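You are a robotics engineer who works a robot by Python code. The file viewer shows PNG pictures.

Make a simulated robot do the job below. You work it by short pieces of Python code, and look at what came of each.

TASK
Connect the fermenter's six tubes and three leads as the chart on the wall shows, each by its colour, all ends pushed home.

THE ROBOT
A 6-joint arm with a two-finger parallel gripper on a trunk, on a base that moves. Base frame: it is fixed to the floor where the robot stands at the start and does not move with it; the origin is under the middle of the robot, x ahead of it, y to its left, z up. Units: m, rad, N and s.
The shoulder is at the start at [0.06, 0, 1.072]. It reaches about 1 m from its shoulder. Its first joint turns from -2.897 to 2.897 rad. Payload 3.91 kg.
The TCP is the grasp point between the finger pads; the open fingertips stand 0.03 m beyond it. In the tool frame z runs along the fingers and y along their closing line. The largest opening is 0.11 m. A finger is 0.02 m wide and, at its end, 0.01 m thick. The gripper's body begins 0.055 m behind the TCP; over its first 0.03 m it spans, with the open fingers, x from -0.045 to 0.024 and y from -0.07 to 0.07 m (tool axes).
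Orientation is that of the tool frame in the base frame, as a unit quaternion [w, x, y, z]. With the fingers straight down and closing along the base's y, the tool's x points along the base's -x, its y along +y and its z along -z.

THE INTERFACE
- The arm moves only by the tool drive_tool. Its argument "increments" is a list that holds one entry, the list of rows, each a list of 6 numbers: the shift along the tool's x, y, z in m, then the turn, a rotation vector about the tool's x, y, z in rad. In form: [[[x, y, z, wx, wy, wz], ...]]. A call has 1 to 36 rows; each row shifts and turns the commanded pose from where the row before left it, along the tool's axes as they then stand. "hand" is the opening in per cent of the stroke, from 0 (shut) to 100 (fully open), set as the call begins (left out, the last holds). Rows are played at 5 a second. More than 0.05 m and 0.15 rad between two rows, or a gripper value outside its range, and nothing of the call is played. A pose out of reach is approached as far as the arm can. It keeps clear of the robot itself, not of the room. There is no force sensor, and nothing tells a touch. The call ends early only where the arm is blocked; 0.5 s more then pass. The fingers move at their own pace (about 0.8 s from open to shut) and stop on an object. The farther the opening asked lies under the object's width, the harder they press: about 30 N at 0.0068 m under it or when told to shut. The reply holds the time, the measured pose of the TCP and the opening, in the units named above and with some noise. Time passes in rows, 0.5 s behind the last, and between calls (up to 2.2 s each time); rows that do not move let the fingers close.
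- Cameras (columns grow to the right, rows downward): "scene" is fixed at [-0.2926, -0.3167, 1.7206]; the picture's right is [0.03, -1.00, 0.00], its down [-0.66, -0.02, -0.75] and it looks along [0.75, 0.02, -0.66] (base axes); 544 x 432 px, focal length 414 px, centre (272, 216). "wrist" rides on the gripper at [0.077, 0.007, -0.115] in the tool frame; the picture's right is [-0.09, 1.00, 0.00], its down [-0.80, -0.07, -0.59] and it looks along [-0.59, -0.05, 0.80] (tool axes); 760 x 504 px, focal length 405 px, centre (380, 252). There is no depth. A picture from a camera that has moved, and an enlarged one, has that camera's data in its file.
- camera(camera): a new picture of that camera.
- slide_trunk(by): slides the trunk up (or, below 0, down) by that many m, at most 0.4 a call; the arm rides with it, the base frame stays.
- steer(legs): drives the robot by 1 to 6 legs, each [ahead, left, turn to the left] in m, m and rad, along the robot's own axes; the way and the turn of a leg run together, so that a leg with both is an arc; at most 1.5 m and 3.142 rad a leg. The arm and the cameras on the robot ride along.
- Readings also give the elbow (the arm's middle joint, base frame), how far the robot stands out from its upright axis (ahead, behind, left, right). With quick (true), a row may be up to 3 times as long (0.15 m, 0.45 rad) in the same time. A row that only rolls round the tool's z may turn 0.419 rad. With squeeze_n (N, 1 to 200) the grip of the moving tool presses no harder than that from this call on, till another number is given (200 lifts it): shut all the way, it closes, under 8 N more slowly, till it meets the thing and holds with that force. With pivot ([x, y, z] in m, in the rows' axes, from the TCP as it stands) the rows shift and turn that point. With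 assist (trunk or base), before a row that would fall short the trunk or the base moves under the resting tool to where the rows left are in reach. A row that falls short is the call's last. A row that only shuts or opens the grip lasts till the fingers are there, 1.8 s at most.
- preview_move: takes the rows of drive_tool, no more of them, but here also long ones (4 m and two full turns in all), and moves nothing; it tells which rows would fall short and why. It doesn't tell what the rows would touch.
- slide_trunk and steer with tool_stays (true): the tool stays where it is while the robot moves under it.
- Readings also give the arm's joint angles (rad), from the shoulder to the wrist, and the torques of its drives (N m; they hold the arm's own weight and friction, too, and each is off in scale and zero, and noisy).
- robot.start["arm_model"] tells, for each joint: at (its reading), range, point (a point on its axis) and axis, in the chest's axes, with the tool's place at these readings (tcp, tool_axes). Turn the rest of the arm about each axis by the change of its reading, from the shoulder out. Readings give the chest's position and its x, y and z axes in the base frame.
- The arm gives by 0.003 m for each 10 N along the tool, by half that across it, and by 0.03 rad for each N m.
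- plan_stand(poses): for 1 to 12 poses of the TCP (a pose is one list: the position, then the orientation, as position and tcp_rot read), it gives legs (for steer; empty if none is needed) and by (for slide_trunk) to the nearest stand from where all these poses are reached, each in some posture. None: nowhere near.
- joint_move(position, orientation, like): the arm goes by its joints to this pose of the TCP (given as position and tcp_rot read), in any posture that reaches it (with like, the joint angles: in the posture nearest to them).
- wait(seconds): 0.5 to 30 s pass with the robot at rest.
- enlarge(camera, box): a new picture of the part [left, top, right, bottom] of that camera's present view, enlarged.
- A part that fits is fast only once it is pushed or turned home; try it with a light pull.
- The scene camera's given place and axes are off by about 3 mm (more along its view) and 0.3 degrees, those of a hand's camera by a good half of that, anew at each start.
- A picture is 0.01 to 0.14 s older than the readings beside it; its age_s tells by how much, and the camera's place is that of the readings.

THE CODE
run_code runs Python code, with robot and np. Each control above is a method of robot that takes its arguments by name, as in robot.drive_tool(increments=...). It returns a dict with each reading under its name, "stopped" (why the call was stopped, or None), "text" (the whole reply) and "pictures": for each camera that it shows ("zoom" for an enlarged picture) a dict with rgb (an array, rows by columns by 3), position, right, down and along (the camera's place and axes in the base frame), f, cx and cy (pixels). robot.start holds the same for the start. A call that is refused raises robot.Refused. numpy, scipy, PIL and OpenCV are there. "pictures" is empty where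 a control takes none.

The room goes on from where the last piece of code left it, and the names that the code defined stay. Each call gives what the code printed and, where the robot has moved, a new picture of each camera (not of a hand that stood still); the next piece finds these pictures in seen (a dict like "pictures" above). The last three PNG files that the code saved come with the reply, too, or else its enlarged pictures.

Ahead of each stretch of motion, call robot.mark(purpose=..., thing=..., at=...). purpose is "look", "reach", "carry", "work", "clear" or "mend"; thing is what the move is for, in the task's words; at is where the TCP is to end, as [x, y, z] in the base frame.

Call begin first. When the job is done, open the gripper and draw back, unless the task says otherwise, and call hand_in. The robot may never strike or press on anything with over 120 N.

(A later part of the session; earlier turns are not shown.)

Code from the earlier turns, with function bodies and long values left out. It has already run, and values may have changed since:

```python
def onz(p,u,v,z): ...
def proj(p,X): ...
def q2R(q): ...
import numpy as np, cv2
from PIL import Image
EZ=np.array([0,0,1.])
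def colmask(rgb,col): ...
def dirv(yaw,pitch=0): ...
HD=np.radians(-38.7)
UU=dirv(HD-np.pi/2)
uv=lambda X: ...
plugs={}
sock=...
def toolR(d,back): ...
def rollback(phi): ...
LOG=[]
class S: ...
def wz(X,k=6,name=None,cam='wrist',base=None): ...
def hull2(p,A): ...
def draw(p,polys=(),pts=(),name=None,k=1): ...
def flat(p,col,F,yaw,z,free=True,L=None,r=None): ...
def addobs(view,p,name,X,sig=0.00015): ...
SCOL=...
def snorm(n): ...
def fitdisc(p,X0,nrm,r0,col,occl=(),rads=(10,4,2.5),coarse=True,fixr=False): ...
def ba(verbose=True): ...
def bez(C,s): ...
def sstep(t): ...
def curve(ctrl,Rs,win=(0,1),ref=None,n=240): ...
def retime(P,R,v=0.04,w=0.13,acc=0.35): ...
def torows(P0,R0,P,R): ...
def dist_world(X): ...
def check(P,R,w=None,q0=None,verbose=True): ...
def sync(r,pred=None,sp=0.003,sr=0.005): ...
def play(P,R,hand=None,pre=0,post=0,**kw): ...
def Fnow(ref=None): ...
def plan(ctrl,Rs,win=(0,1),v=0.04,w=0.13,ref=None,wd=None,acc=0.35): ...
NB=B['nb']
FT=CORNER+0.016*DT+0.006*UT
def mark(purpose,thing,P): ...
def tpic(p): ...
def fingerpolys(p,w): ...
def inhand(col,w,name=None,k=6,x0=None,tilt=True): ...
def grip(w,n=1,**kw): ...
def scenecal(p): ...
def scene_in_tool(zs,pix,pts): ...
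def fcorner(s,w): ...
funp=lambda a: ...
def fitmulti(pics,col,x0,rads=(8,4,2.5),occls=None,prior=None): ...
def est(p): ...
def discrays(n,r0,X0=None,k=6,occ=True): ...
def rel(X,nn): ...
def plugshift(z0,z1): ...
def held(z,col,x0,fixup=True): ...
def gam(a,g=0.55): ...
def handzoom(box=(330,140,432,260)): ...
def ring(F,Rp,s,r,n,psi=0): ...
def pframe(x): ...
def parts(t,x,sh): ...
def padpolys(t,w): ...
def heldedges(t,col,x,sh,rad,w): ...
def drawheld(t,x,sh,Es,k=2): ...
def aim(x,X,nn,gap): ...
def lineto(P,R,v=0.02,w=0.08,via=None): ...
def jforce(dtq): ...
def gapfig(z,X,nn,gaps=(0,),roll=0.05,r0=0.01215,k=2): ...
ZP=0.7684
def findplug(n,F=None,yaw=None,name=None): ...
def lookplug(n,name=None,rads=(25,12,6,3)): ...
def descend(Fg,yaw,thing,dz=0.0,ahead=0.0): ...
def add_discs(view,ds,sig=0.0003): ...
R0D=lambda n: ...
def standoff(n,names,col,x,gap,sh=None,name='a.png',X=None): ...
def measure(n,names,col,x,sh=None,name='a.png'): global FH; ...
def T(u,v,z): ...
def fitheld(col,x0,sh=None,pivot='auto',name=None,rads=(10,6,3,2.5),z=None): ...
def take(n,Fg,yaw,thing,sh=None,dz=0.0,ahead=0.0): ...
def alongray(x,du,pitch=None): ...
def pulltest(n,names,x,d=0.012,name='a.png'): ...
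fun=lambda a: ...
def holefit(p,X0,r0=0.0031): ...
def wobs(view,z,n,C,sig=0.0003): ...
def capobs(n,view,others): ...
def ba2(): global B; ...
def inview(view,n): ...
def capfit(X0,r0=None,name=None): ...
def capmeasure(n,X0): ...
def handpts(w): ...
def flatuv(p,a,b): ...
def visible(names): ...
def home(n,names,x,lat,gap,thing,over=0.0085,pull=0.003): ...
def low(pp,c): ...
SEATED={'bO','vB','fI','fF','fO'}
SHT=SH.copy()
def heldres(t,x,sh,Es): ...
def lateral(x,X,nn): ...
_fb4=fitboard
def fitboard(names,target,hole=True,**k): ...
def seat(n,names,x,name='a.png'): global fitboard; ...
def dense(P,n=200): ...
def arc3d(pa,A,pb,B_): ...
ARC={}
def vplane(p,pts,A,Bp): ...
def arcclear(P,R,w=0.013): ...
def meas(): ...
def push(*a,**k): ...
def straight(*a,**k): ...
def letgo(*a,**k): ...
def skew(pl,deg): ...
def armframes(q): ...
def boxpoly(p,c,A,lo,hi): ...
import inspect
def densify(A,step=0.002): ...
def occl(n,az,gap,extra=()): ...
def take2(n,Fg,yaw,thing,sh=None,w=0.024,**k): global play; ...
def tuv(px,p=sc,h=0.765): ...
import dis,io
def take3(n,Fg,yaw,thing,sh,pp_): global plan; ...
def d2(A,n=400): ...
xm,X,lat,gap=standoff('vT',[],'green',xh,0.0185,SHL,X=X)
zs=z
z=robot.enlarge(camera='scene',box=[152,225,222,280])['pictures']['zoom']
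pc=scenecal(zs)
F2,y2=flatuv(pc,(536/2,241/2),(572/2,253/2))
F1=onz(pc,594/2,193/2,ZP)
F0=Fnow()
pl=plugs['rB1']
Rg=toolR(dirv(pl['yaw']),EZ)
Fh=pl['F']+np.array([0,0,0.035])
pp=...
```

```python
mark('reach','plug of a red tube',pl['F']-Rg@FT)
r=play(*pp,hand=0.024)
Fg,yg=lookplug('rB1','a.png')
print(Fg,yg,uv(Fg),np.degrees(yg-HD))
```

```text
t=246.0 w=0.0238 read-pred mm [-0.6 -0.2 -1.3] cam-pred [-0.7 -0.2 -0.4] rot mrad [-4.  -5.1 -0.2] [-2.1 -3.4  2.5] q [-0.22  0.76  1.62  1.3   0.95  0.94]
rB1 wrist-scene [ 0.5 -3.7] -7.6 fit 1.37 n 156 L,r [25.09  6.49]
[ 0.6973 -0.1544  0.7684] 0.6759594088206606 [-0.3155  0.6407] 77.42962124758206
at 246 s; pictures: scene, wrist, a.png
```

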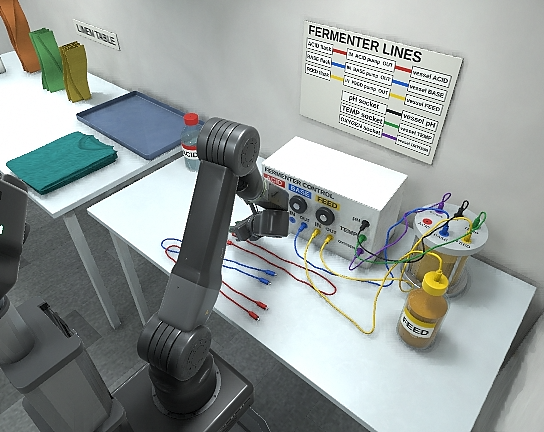

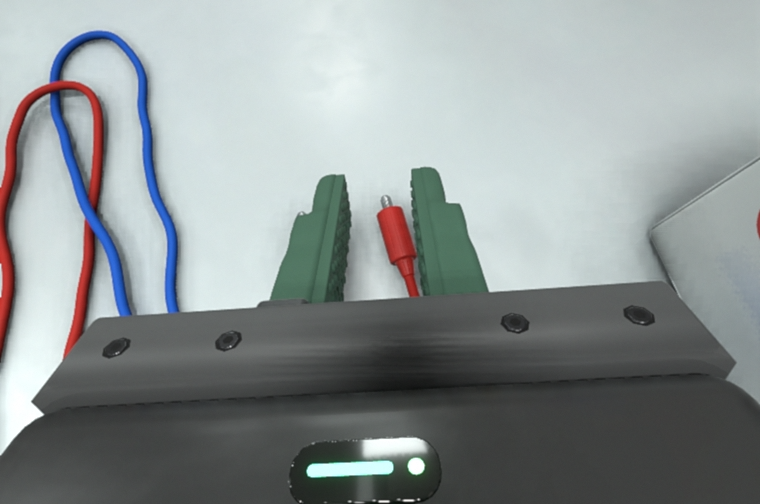

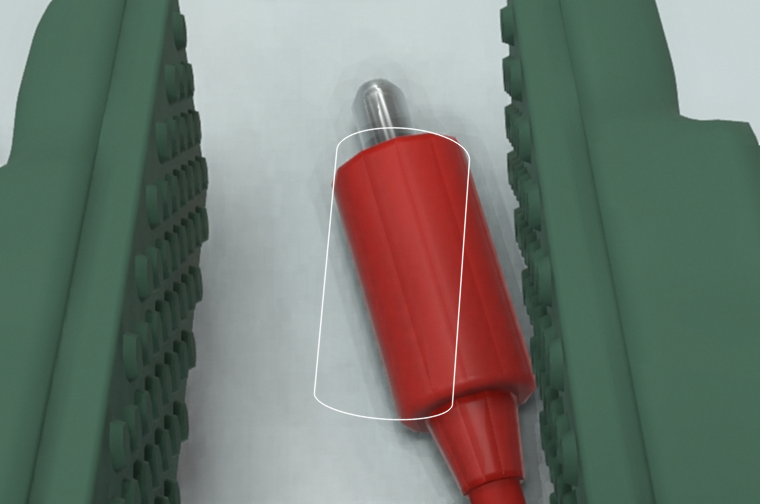

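```python
plugs['rB1']['yaw']=HD+np.radians(98); plugs['rB1']['F']=T(-0.3155,0.639,ZP)
Fg,yg=lookplug('rB1','a.png')
print(Fg,yg,uv(Fg),np.degrees(yg-HD))
Rg=toolR(dirv(yg),EZ); check([Fg-Rg@FT],[Rg],0.024,S.q)
```

```text
rB1 wrist-scene [ 0.2 -1.5] -1.2 fit 0.49 n 214 L,r [25.2   6.61]
[ 0.6962 -0.1548  0.7684] 1.0133510805016375 [-0.3145  0.6401] 96.76074007776556
rows 1 q end [-0.21  0.88  1.5   1.18  1.08  0.89] margins [2.65 1.18 1.15 1.69 0.93 2.12] min|J6| 1.08 max step 0.14
  near: {'table': (0, 0, 'fing'), 'unit': (26, 0, 'arm'), 'pumps': (8, 0, 'arm')}
at 246 s; pictures: a.png
```

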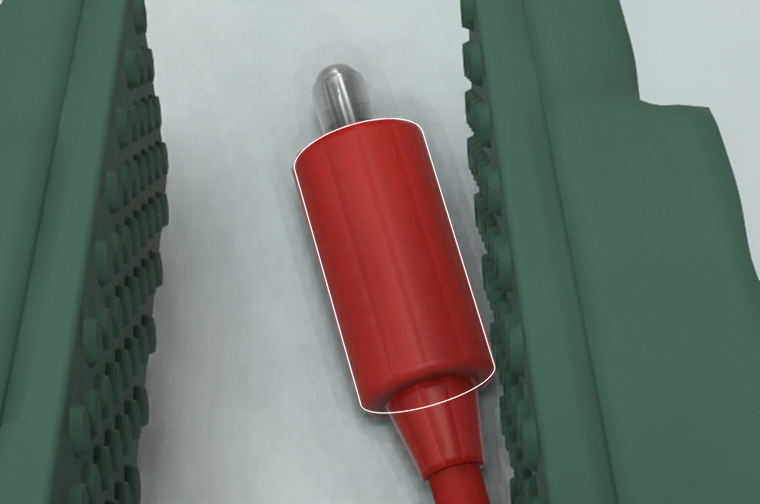

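```python
plugs['rB1'].update(F=Fg,yaw=yg)
Fs,ys=skew(plugs['rB1'],-9); print(uv(Fs),np.degrees(ys-HD))
r=descend(Fs,ys,'plug of a red tube')
S.piv=ZP-S.Fpre[2]
r=grip(0)
xg=fitheld('red',np.zeros(6),SHT,name='b.png',rads=(16,10,6,3,2.5))
```

```text
[-0.3146  0.6428] 87.76074007776556
rows 4 q end [-0.21  0.85  1.58  1.3   0.97  0.87] margins [2.65 1.21 1.04 1.56 1.04 2.08] min|J6| 0.95 max step 0.04
  near: {'table': (0, 3, 'fing'), 'unit': (50, 3, 'arm'), 'pumps': (32, 3, 'arm')}
  t=247.6 w=0.0238 read-pred mm [-0.1 -0.3  0.1] cam-pred [-0.5 -0.5 -1.3] rot mrad [-3.4 -1.4 -0.3] [-2.3 -1.  -0. ] q [-0.2   0.85  1.58  1.3   0.97  0.87]
  down at [ 0.6982 -0.1567  0.768 ] tq [ -0.52 -21.05  -5.14   0.42   0.57   0.12]
  t=248.4 w=0.0117 read-pred mm [-0.1 -0.4  0.8] cam-pred [-0.4 -0.5 -0.7] rot mrad [-0.6 -0.1  0.6] [-0.9  0.5  0.1] q [-0.2   0.85  1.58  1.3   0.97  0.87]
  held: ahead 1.30 side 0.30 up 1.33 yaw 5 pitch 3 roll -546 | tip up 1.36 pivot up 1.26 bias -0.14 res 0.20
at 248 s; pictures: scene, wrist, b.png
```

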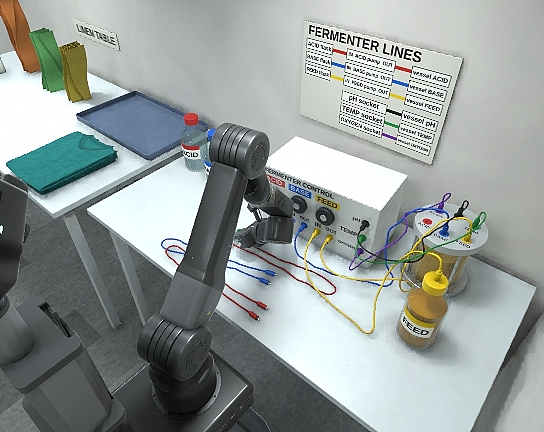

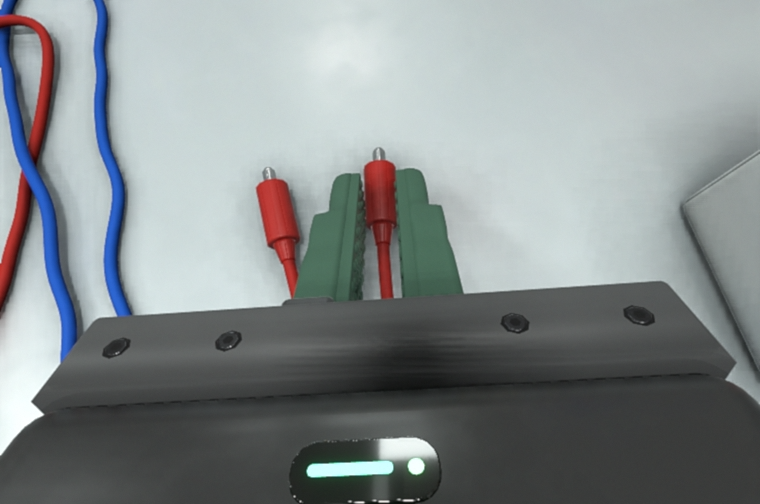

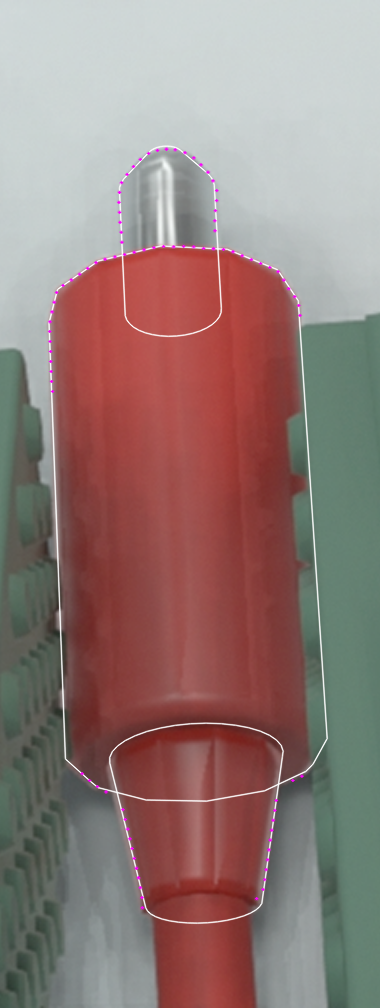

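```python
Rb=toolR(NB,rollback(-27)); Fb=sock['aO']-NB*0.05
F0=Fnow()
pp=plan([F0,F0+np.array([0,0,0.05]),Fb-NB*0.06-0.03*UU+0.005*EZ,Fb],[S.R,Rb],(0.08,0.95),v=0.035)
low(pp,2)
```

```text
rows 15 q end [-0.11  0.66  1.98  2.67  0.57  0.81] margins [2.66 1.23 0.62 0.16 1.04 2.09] min|J6| 0.57 max step 0.14
  near: {'table': (10, 0, 'fing'), 'pumps': (38, 0, 'arm')}
[(((-0.31), (0.64)), (0.78)), (((-0.3), (0.65)), (0.79)), (((-0.29), (0.65)), (0.8)), (((-0.28), (0.65)), (0.81)), (((-0.26), (0.66)), (0.82)), (((-0.25), (0.67)), (0.82)), (((-0.23), (0.69)), (0.83)), (((-0.21), (0.72)), (0.83))]
at 248 s; pictures: scene, wrist
```

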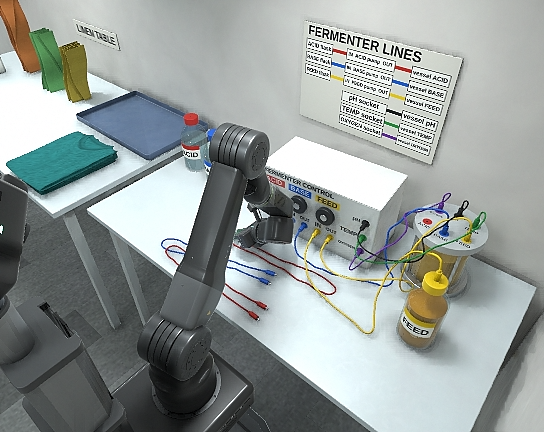

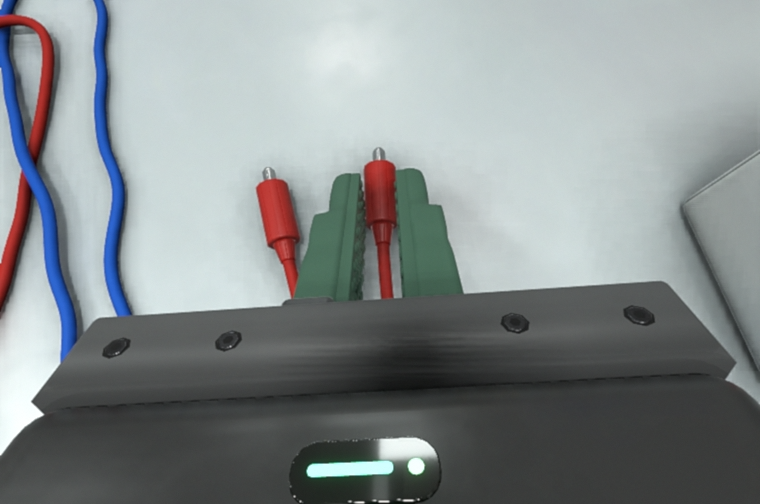

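```python
mark('carry','red tube plug to ACID OUT',pp[0][-1])
r=play(*pp)
xh=fitheld('red',xg,SHT,name='b.png')
FH=pframe(xh)[0]
X,_=fitboard([],'aO'); print(X-sock['aO'])
```

```text
t=251.8 w=0.0117 read-pred mm [-0.2 -1.1 -0.4] cam-pred [ 1.4 -0.8  0.6] rot mrad [1.4 3.7 0.2] [1.1 4.6 0.1] q [-0.1   0.66  1.98  2.65  0.56  0.83]
  held: ahead 1.37 side 0.10 up 1.24 yaw -0 pitch 4 roll -548 | tip up 1.27 pivot up 1.16 bias 0.25 res 0.34
Traceback (most recent call last):
  File "code167", line 5, in <module>
    X,_=fitboard([],'aO'); print(X-sock['aO'])
        ~~~~~~~~^^^^^^^^^
  File "code92", line 4, in fitboard
    X,nn=_fb4(names,target)
         ~~~~^^^^^^^^^^^^^^
  File "code85", line 25, in fitboard
    s=least_squares(g,np.zeros(7),x_scale=1e-3,loss='soft_l1',f_scale=0.5);x=s.x;S.ds=ds
  File "code85", line 24, in g
    return np.r_[np.concatenate(out),x[3:6]/0.005,x[6]/0.00005]
                 ~~~~~~~~~~~~~~^^^^^
ValueError: need at least one array to concatenate
at 252 s; pictures: scene, wrist, b.png
```

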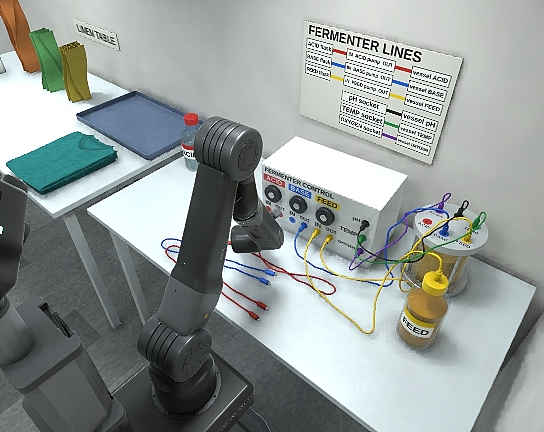

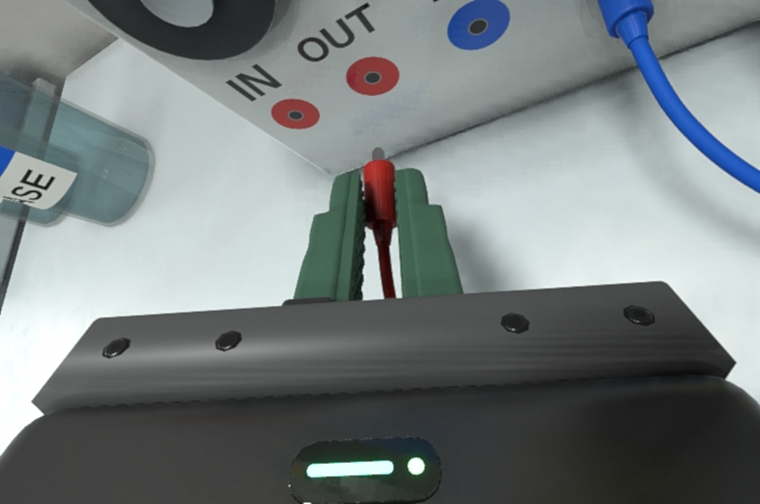

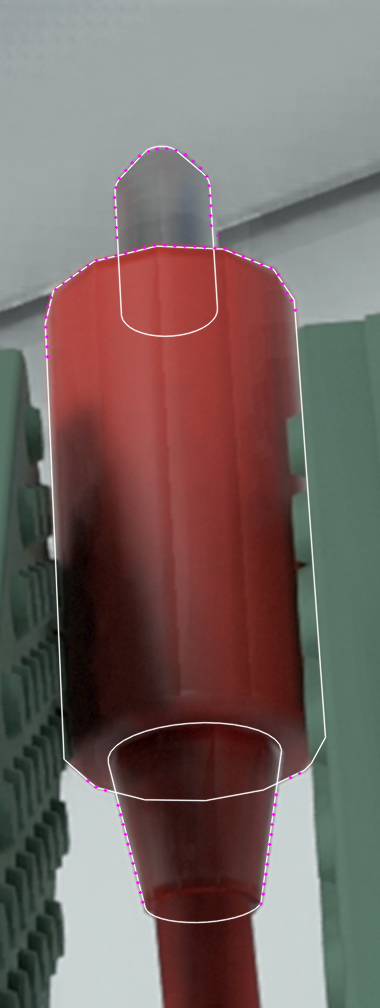

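```python
pe=est(S.pic)
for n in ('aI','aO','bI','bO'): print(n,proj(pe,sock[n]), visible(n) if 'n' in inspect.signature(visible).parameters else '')
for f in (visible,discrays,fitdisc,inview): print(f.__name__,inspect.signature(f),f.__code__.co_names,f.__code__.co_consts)
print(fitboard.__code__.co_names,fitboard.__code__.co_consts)
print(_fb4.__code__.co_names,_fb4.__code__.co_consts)
print(SCOL)
```

```text
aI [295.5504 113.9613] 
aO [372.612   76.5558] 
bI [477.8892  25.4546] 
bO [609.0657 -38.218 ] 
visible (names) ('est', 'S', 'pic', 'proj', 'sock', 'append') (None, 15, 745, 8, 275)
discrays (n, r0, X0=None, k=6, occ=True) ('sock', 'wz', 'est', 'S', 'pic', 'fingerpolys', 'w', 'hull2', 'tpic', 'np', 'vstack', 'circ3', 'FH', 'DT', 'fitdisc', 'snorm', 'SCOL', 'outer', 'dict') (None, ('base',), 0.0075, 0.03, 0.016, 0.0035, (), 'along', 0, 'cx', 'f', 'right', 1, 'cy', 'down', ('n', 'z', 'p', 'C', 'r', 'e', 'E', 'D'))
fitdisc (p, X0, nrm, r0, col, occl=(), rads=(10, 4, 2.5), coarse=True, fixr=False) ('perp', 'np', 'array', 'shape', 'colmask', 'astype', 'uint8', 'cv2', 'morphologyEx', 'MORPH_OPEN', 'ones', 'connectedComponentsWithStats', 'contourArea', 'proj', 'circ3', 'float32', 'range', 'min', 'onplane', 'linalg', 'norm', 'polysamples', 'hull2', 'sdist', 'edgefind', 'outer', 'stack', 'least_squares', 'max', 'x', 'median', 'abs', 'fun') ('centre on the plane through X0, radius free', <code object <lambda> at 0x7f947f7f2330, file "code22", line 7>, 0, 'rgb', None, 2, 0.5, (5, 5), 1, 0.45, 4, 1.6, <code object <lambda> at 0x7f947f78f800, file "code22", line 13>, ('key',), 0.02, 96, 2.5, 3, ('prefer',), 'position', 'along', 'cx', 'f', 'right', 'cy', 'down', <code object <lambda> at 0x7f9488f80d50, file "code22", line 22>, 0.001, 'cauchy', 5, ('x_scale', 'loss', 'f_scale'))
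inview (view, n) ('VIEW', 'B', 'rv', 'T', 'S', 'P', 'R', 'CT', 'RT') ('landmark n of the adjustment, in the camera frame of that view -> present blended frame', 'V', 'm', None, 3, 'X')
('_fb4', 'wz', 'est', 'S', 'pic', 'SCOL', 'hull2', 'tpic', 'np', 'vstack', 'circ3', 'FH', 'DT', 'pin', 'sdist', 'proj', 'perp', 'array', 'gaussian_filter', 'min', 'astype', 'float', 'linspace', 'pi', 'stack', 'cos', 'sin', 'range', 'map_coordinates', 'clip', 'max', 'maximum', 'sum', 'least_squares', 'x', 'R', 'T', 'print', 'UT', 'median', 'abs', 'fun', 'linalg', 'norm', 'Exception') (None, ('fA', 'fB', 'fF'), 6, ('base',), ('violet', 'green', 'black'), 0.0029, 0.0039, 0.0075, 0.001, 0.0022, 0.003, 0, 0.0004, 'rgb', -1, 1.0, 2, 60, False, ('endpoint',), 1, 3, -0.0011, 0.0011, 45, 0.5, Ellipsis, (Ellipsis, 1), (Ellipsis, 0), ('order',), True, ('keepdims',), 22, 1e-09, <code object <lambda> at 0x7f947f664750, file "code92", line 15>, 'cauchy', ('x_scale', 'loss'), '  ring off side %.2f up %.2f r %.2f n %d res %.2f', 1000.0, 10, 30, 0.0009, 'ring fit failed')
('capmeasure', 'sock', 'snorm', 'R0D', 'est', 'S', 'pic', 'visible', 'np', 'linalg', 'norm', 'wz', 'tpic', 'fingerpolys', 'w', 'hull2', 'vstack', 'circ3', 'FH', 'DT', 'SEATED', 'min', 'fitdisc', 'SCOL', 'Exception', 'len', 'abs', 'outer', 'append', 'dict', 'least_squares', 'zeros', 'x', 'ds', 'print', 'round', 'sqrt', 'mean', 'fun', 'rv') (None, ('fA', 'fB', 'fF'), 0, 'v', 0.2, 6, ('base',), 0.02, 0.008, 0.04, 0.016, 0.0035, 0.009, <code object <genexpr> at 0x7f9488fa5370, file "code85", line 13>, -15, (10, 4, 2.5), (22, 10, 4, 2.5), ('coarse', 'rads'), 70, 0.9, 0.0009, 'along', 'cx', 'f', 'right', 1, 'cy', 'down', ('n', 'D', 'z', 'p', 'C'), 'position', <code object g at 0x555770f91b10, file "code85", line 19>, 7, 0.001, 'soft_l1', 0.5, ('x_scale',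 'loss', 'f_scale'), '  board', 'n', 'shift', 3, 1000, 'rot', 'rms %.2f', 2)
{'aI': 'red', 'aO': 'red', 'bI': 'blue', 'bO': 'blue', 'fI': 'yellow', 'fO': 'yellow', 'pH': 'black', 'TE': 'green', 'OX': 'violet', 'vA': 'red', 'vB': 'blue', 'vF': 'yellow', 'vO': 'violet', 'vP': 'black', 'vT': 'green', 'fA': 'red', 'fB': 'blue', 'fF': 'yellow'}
at 252 s; pictures: none, as the robot has not moved
```

```python
print(R0D, visible(['aI','aO','bI','bO']))
ims=[]
for n in ('aI','aO','bI'):
    z=wz(sock[n],6,base=est(S.pic))
    print(type(z))
    zz=z if isinstance(z,dict) else z[0]
    ims.append(zz['rgb'][100:400,180:580])
    try:
        r0=R0D[n[0]] if isinstance(R0D,dict) and n[0] in R0D else (R0D if not isinstance(R0D,dict) else 0.011)
        res=fitdisc(zz,sock[n],snorm(n),0.011,SCOL[n],(),rads=(22,10,4,2.5),coarse=False)
        print(n,[ (x if np.size(x)<5 else np.shape(x)) for x in res])
    except Exception as e: print(n,'err',repr(e))
Image.fromarray(np.hstack(ims)).save('a.png')
```

```text
<function <lambda> at 0x7f947f6891c0> ['aI', 'aO', 'bI']
<class 'dict'>
aI [array([ 0.7585, -0.2699,  0.8263]), np.float64(0.012099264625571449), np.float64(0.2979711533616638), (304, 2)]
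<class 'dict'>
aO [array([ 0.7332, -0.3082,  0.8264]), np.float64(0.012082376655435628), np.float64(0.32260537924267013), (352, 2)]
<class 'dict'>
bI [array([ 0.7063, -0.349 ,  0.8265]), np.float64(0.0120525137467965), np.float64(0.32091744785869486), (365, 2)]
at 252 s; pictures: a.png
```

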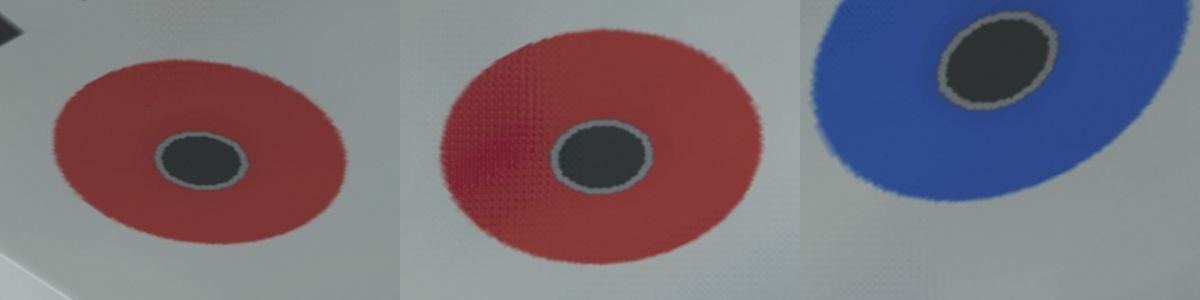

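```python
for n in ('aI','aO','bI'):
    zz=wz(sock[n],6,base=est(S.pic)); print(n,R0D(n))
    try:
        res=fitdisc(zz,sock[n],snorm(n),R0D(n),SCOL[n],(),rads=(10,4,2.5),coarse=True)
        print(n,[ (x if np.size(x)<5 else np.shape(x)) for x in res])
    except Exception as e: print(n,'err',repr(e))
    m=colmask(zz['rgb'],SCOL[n]); print(m.dtype,m.max(),(m>0.5).sum())
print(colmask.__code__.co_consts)
```

```text
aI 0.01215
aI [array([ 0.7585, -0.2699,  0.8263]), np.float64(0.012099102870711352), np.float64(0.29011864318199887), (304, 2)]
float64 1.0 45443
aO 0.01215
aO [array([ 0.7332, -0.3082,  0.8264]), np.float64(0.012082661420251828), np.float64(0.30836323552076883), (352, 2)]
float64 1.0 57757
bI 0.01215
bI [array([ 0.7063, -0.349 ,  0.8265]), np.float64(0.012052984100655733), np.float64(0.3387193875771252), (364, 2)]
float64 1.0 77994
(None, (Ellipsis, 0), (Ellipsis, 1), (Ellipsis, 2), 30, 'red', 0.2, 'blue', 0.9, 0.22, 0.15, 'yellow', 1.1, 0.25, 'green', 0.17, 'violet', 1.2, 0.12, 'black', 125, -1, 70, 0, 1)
at 252 s; pictures: 953_zoom.png, 954_zoom.png, 955_zoom.png
```

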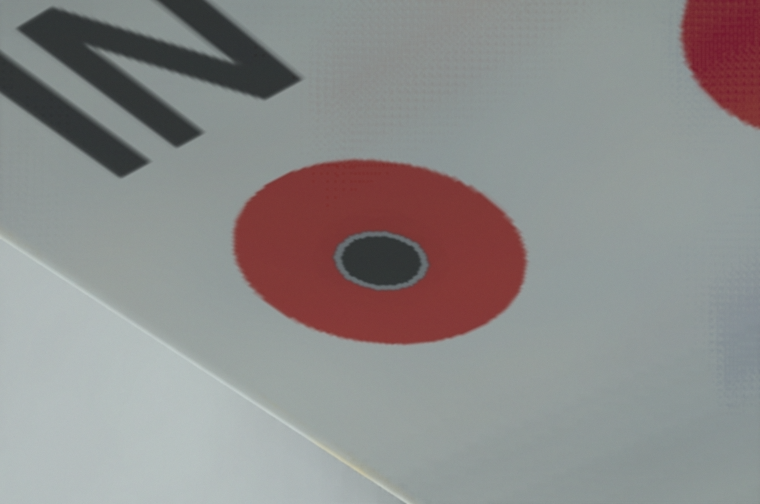

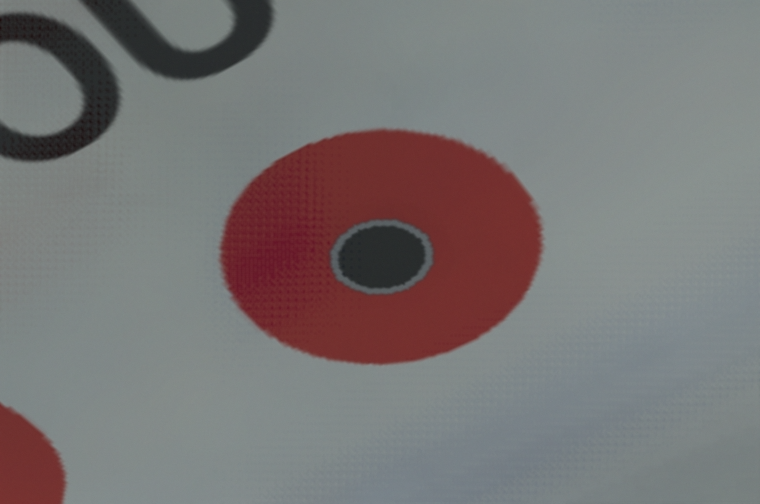

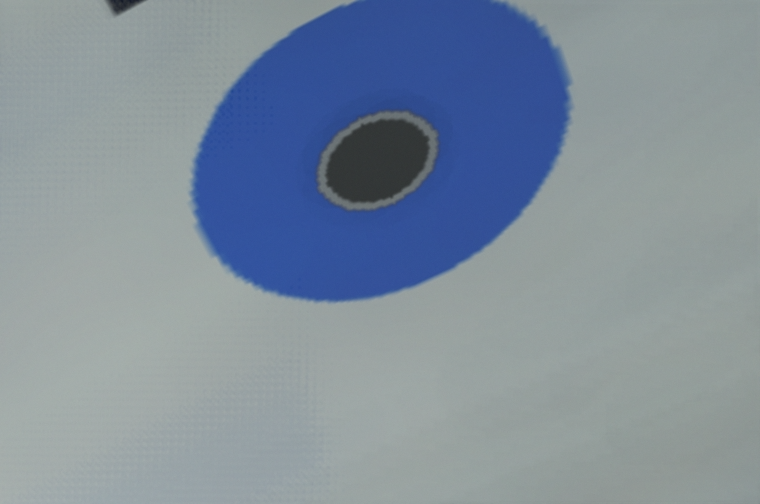

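```python
try:
    X,_=fitboard([],'aO'); print(X-sock['aO'])
except Exception as e:
    print(repr(e))
    import dis
    s=io.StringIO()
    ins=[i for i in dis.get_instructions(_fb4)]
    line=None; outl=[]
    for i in ins:
        if i.opname.startswith(('LOAD','STORE','COMPARE','CONTAINS','BINARY','POP_JUMP')):
            ln=i.positions.lineno
            if ln!=line: outl.append('\n%s: '%ln); line=ln
            outl.append((i.argrepr if not i.opname.startswith('POP_JUMP') else i.opname[9:])+('=' if i.opname.startswith('STORE') else '')+' ')
    print(''.join(outl)[:4000])
```

```text
ValueError('need at least one array to concatenate')

5: target ('fA', 'fB', 'fF')  IF_FALSE capmeasure + NULL target sock target  
6: sock n n, n= 0  'v' == target 0  'v' == bool(==) IF_TRUE n ('fA', 'fB', 'fF')  IF_TRUE n allb= n= snorm + NULL target n0= R0D + NULL target r0= ds= est + NULL S pic p0= 
7: visible + NULL allb n n= np linalg norm + NULL|self sock n  sock target  - 0.2 bool(<) IF_TRUE n cand= n= 
8: cand n= 
9: wz + NULL sock n  6 None p0 ('base',) z= est + NULL z p= tpic + NULL z t= 
10: fingerpolys + NULL z S w S w 0.02 bool(<) IF_FALSE hull2 + NULL t np vstack + NULL|self circ3 + NULL FH DT 0.008 circ3 + NULL FH 0.04 DT * - DT 0.008 circ3 + NULL FH 0.016 DT * + DT 0.0035 + oc= 
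11: oc SEATED m m, m= allb  IF_TRUE hull2 + NULL p np vstack + NULL|self circ3 + NULL sock m  n0 0.009 circ3 + NULL sock m  0.04 n0 * - n0 0.009 m= += oc= 
13: n SEATED  IF_FALSE min + NULL n n0 p r0 <code object <genexpr> at 0x7f9488fa5370, file "code85", line 13> oc -15 > free= 
14: fitdisc + NULL p sock n  n0 r0 SCOL n  oc, free free IF_FALSE (10, 4, 2.5) (22, 10, 4, 2.5) ('coarse', 'rads') C, r_= e, E= 
16: len + NULL E 70 bool(<) IF_TRUE e 0.9 bool(<) IF_FALSE abs + NULL r_ r0 - 0.0009 bool(>) IF_FALSE 
17: p 'along'  np outer + NULL|self E None None 0  p 'cx'  - p 'f'  / p 'right'  + np outer + NULL|self E None None 1  p 'cy'  - p 'f'  / p 'down'  + D= ds append + NULL|self dict + NULL n D z p C ('n', 'D', 'z', 'p', 'C') 
18: p0 'position'  o= 
19: ds n0 o r0 target <code object g at 0x555770f91b10, file "code85", line 19> g= 
25: least_squares + NULL g np zeros + NULL|self 7 0.001 'soft_l1' 0.5 ('x_scale', 'loss', 'f_scale') s= s x x= ds S ds= 
26: print + NULL '  board' ds d d= d 'n'  d= 'shift' x None 3  1000 * round + NULL|self 1 'rot' x 3 6  1000 * round + NULL|self 0 'rms %.2f' np sqrt + NULL|self np mean + NULL|self s fun 2 ** % 
27: sock target  x None 3  + rv + NULL x 3 6  n0 @ 
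6: n= 
7: n= 
11: m= 
15: Exception IF_FALSE ex= None ex= 
None: None ex= 
26: d=
at 252 s; pictures: 956_zoom.png, 957_zoom.png, 958_zoom.png
```

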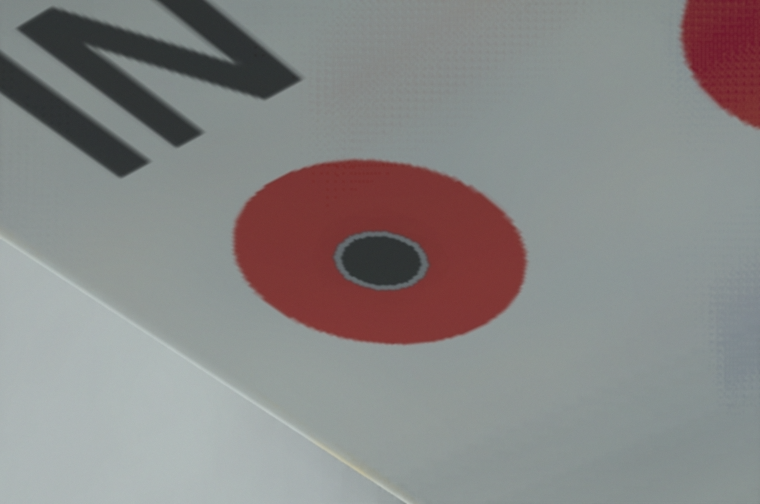

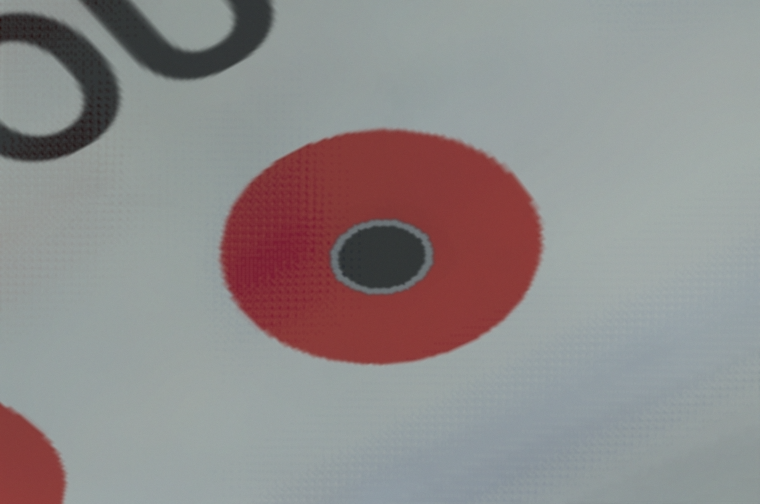

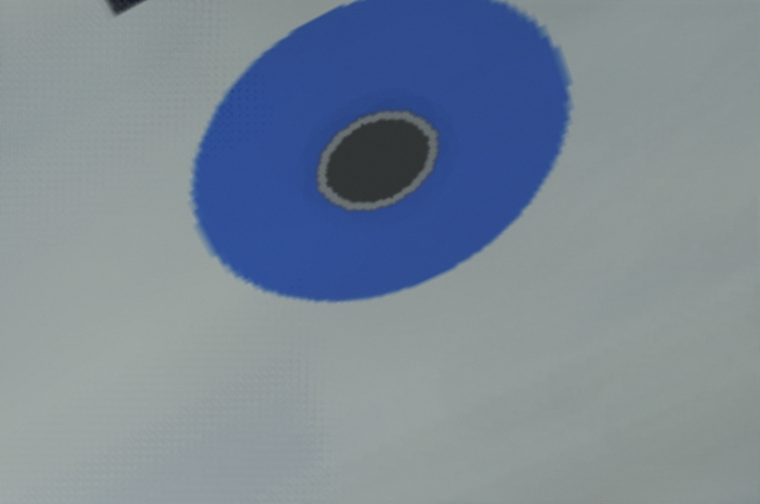

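```python
_fb4_old=_fb4
def _fb4(names,target):
    global SEATED
    full=set(SEATED); p=est(S.pic)
    keep={m for m in full if min((sock[m]-p['position'])@p['along'],(sock[m]-0.04*snorm(m)-p['position'])@p['along'])>0.035 and np.linalg.norm(sock[m]-sock[target])<0.21}
    SEATED=keep
    try: return _fb4_old(names,target)
    finally: SEATED=full
X,_=fitboard([],'aO'); print(X-sock['aO'])
```

```text
board ['aI', 'aO', 'bI'] shift [-0.5  0.2  0. ] rot [-1.  1.  1.] rms 0.12
  ring off side -0.03 up -0.36 r 3.59 n 60 res 0.02
[-0.0004  0.0004 -0.0003]
at 252 s; pictures: 960_zoom.png, 961_zoom.png, 962_zoom.png
```

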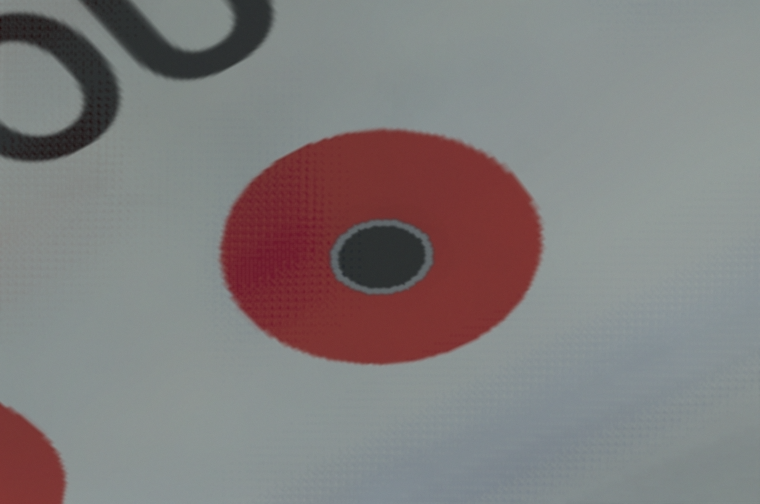

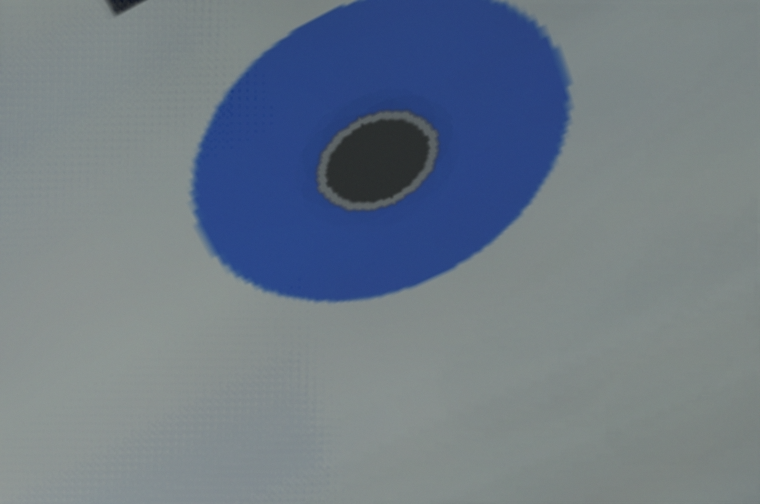

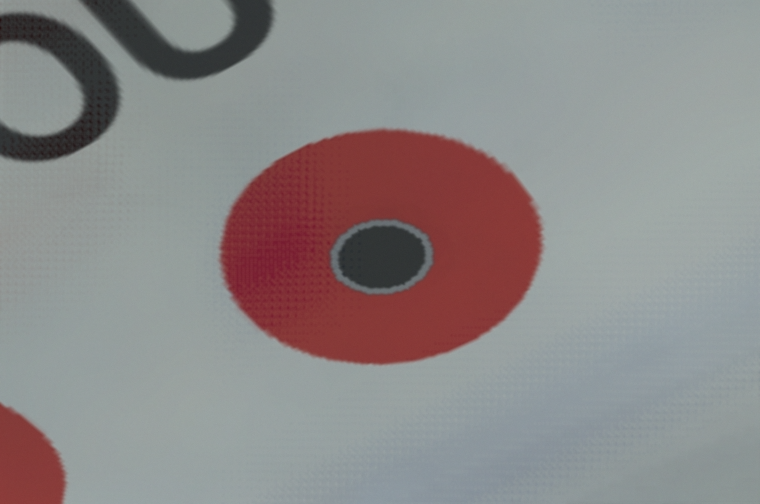

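```python
xh=alongray(xh,-0.0004); FH=pframe(xh)[0]
xm,X,lat,gap=standoff('aO',[],'red',xh,0.0135,SHT,X=X)
print(xm,lat,gap)
```

```text
rows 4 q end [-0.11  0.69  1.88  2.61  0.5   0.88] margins [2.75 1.37 0.69 0.21 1.46 2.12] min|J6| 0.50 max step 0.04
  near: {'table': (50, 3, 'body'), 'unit': (20, 3, 'fing'), 'pumps': (27, 3, 'fing')}
  t=253.1 w=0.0116 read-pred mm [-0.4  0.  -0.3] cam-pred [ 0.6  1.2 -1.2] rot mrad [-1.1  0.8 -2.2] [ 1.9  0.2 -2.4] q [-0.11  0.69  1.88  2.61  0.5   0.88]
  held: ahead 1.37 side 0.06 up 1.24 yaw 1 pitch 4 roll -546 | tip up 1.27 pivot up 1.16 bias 0.18 res 0.27
  board ['aI', 'aO', 'bI', 'bO'] shift [-0.7 -0.8  0.5] rot [ 1. -0.  3.] rms 0.13
  ring off side -0.04 up -0.46 r 3.58 n 55 res 0.02
  tip off: side 0.75 up 0.89  gap 14.28  tilt 2 mrad tq [  0.53 -17.04  -4.96   0.59   1.04   0.12]
[ 0.0014  0.0001  0.0012  0.001   0.0036 -0.5464] [-0.0006 -0.0009  0.0005] 0.01427955284106629
at 253 s; pictures: scene, wrist, a.png
```

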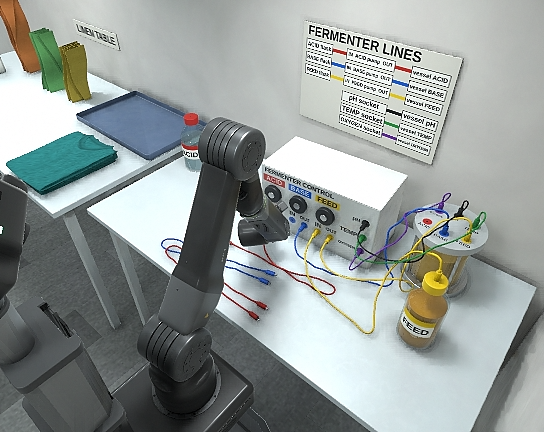

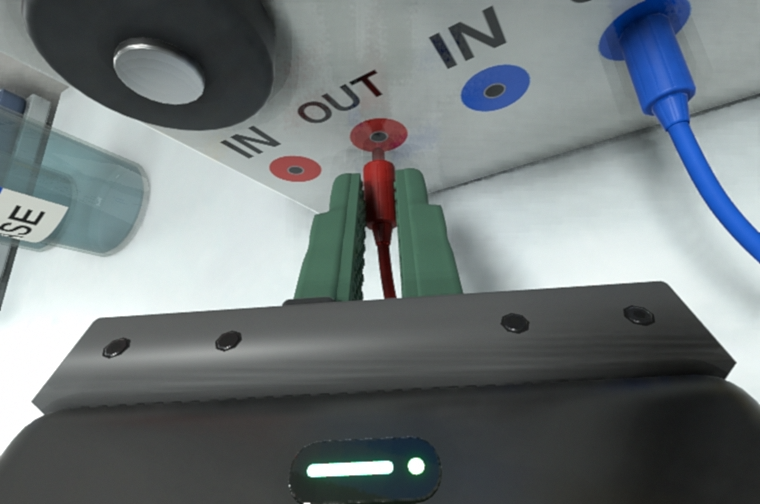

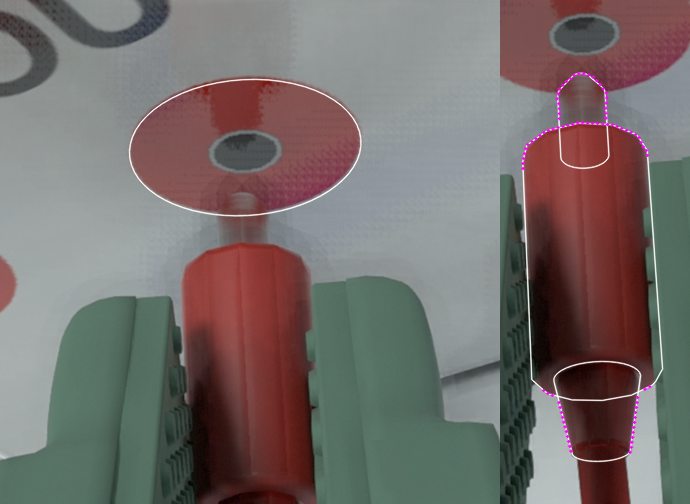

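```python
xh=alongray(xm,-0.0004); lat,gap=lateral(xh,X,snorm('aO')); print(lat,gap)
ok=home('aO',[],xh,lat,gap,'red tube plug in ACID OUT',over=0.008)
print(ok)
```

```text
[-0.0007 -0.001   0.0008] 0.014047286397074397
  t=254.8 w=0.0121 read-pred mm [-7.1  3.7  0.1] cam-pred [-8.8  4.2  1.2] rot mrad [ 6.2 11.8  6.7] [ 5.6 10.8  6. ] q [-0.11  0.7   1.82  2.52  0.44  0.97]
  board ['aI', 'aO', 'bI', 'bO'] shift [-1.7 -1.   0.4] rot [2. 1. 2.] rms 0.12
  unslipped gap 0.38 side -0.02 up 0.21 | force along 19.0 [16.5 -9.5 -0.2]
  t=255.7 w=0.0121 read-pred mm [ 9.9 -5.  -0.8] cam-pred [10.6 -5.2 -0.5] rot mrad [ -9.4 -15.   -7.2] [ -8.6 -15.6  -5. ] q [-0.11  0.7   1.84  2.58  0.48  0.92]
  board ['aI', 'aO', 'bI', 'bO'] shift [-0.7 -0.2  0.3] rot [0. 0. 2.] rms 0.12
  unslipped gap 0.43 side -0.02 up 0.11 | force along -2.1 [-1.9  1.1 -1.4]
  hand moved back 0.0 mm
True
at 256 s; pictures: scene, wrist, a.png
```

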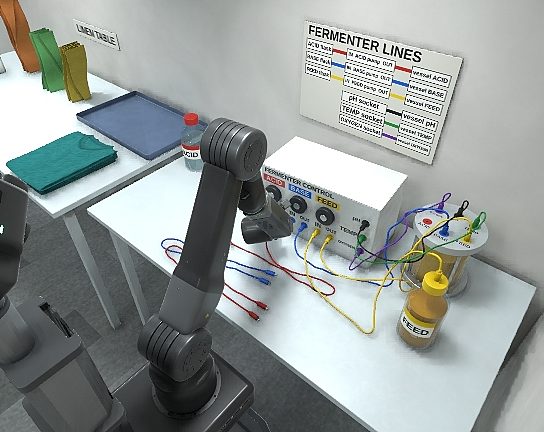

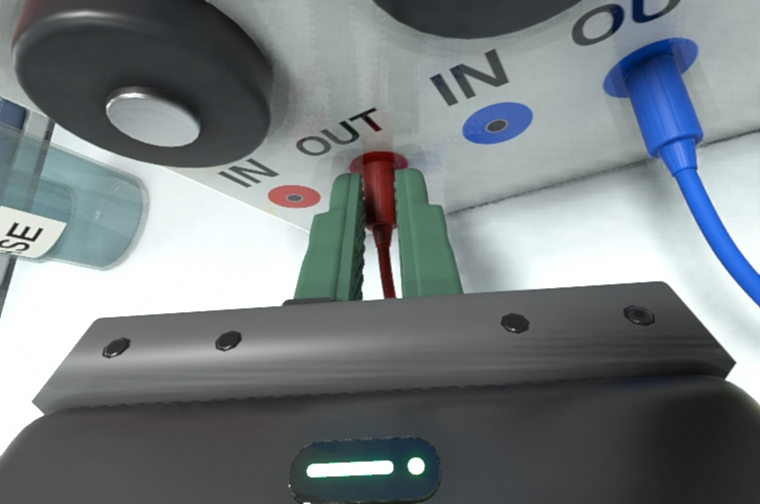

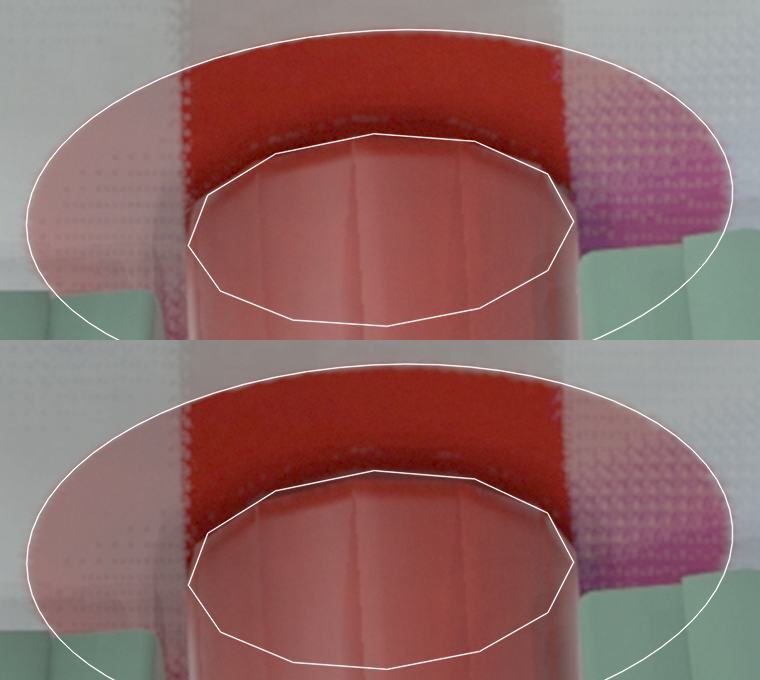

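```python
SEATED.add('aO')
def wpic(tt):
    L_=min(LOG,key=lambda l:abs(l['time']-tt)); Pq=np.array(L_['position']); Rq=q2R(L_['tcp_rot']); Rcw=Rq@S.Rc
    return dict(position=Pq+Rq@S.c,right=Rcw[:,0],down=Rcw[:,1],along=Rcw[:,2],f=404.8,cx=380,cy=252)
F2,y2=flatuv(wpic(248.4),(272,187),(283,239))
plugs['rB2'].update(F=F2,yaw=y2)
letgo('red tube plug in ACID OUT',0.045)
z=wz(F2,6,'a.png',cam='scene')
pl=plugs['rB2']
for dg in (0,-6):
    Fs,ys=skew(pl,dg); Rg=toolR(dirv(ys),EZ); check([Fs-Rg@FT],[Rg],0.024,np.array([-0.2,0.85,1.58,1.3,0.97,0.87]))
```

```text
uv [-0.3134  0.5976] yaw 61.7 (table 100.4)
  t=257.4 w=0.0282 read-pred mm [-2.4  0.8 -0. ] cam-pred [-3.6  1.3 -0.1] rot mrad [3.5 0.5 1. ] [1.7 0.2 0.3] q [-0.08  0.59  1.94  2.52  0.48  0.96]
rows 1 q end [-0.23  0.86  1.59  1.17  1.09  0.81] margins [2.64 1.2  1.07 1.69 0.92 2.19] min|J6| 1.09 max step 0.13
  near: {'table': (0, 0, 'fing'), 'pumps': (36, 0, 'arm')}
rows 1 q end [-0.22  0.84  1.64  1.26  1.02  0.8 ] margins [2.64 1.22 1.01 1.61 0.99 2.2 ] min|J6| 1.02 max step 0.07
  near: {'table': (0, 0, 'fing')}
at 257 s; pictures: scene, wrist, a.png
```

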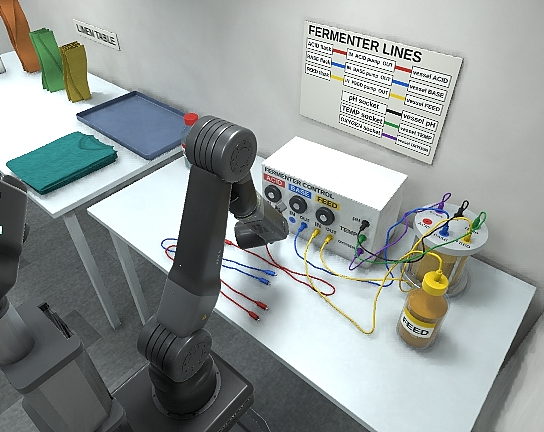

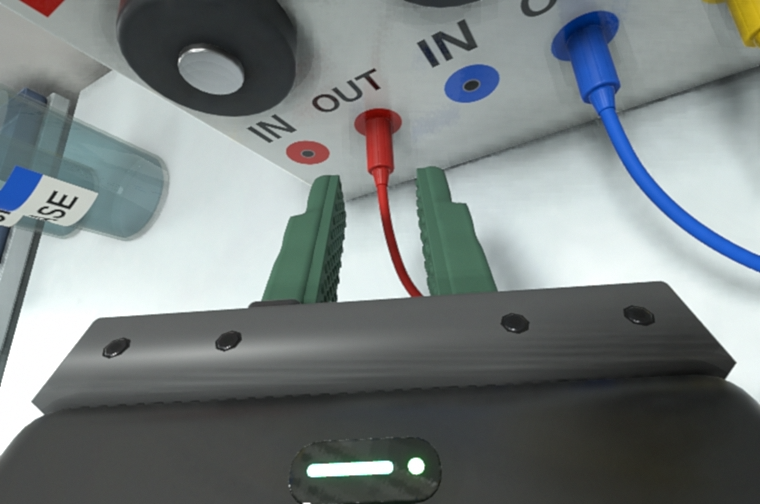

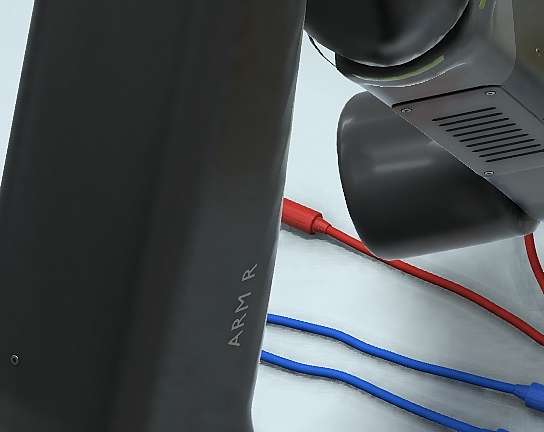

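```python
F0=Fnow(); Rg=toolR(dirv(pl['yaw']),EZ); Fh=pl['F']+np.array([0,0,0.035])
pp=plan([F0,F0-S.R[:,2]*0.04-NB*0.02,Fh+np.array([0,0,0.06])+0.02*UU,Fh],[S.R,Rg],(0.05,0.95),v=0.04)
low(pp,2)
mark('reach','free plug of the red tube',pl['F']-Rg@FT)
r=play(*pp,hand=0.024)
Fg,yg=lookplug('rB2','a.png')
print(Fg,yg,uv(Fg),np.degrees(yg-HD))
```

```text
rows 16 q end [-0.23  0.78  1.59  1.14  1.12  0.89] margins [2.63 1.28 0.69 0.39 0.87 1.9 ] min|J6| 0.50 max step 0.17
  near: {'table': (35, 15, 'fing'), 'pumps': (39, 0, 'fing')}
[(((-0.2), (0.71)), (0.85)), (((-0.21), (0.69)), (0.86)), (((-0.22), (0.67)), (0.86)), (((-0.23), (0.66)), (0.86)), (((-0.25), (0.64)), (0.85)), (((-0.26), (0.63)), (0.85)), (((-0.29), (0.61)), (0.84)), (((-0.31), (0.6)), (0.81))]
  t=260.9 w=0.0242 read-pred mm [0.8 0.7 0.2] cam-pred [-0.2 -0.1 -0.7] rot mrad [-1.6  1.5 -3.2] [-1.6  1.9 -3.4] q [-0.23  0.77  1.59  1.14  1.12  0.89]
rB2 wrist-scene [ 0.3 -1.6] -0.4 fit 0.79 n 224 L,r [24.99  6.67]
[ 0.6627 -0.1307  0.7684] 1.0694503656770973 [-0.3123  0.5989] 99.97499235202024
at 261 s; pictures: scene, wrist, a.png
```

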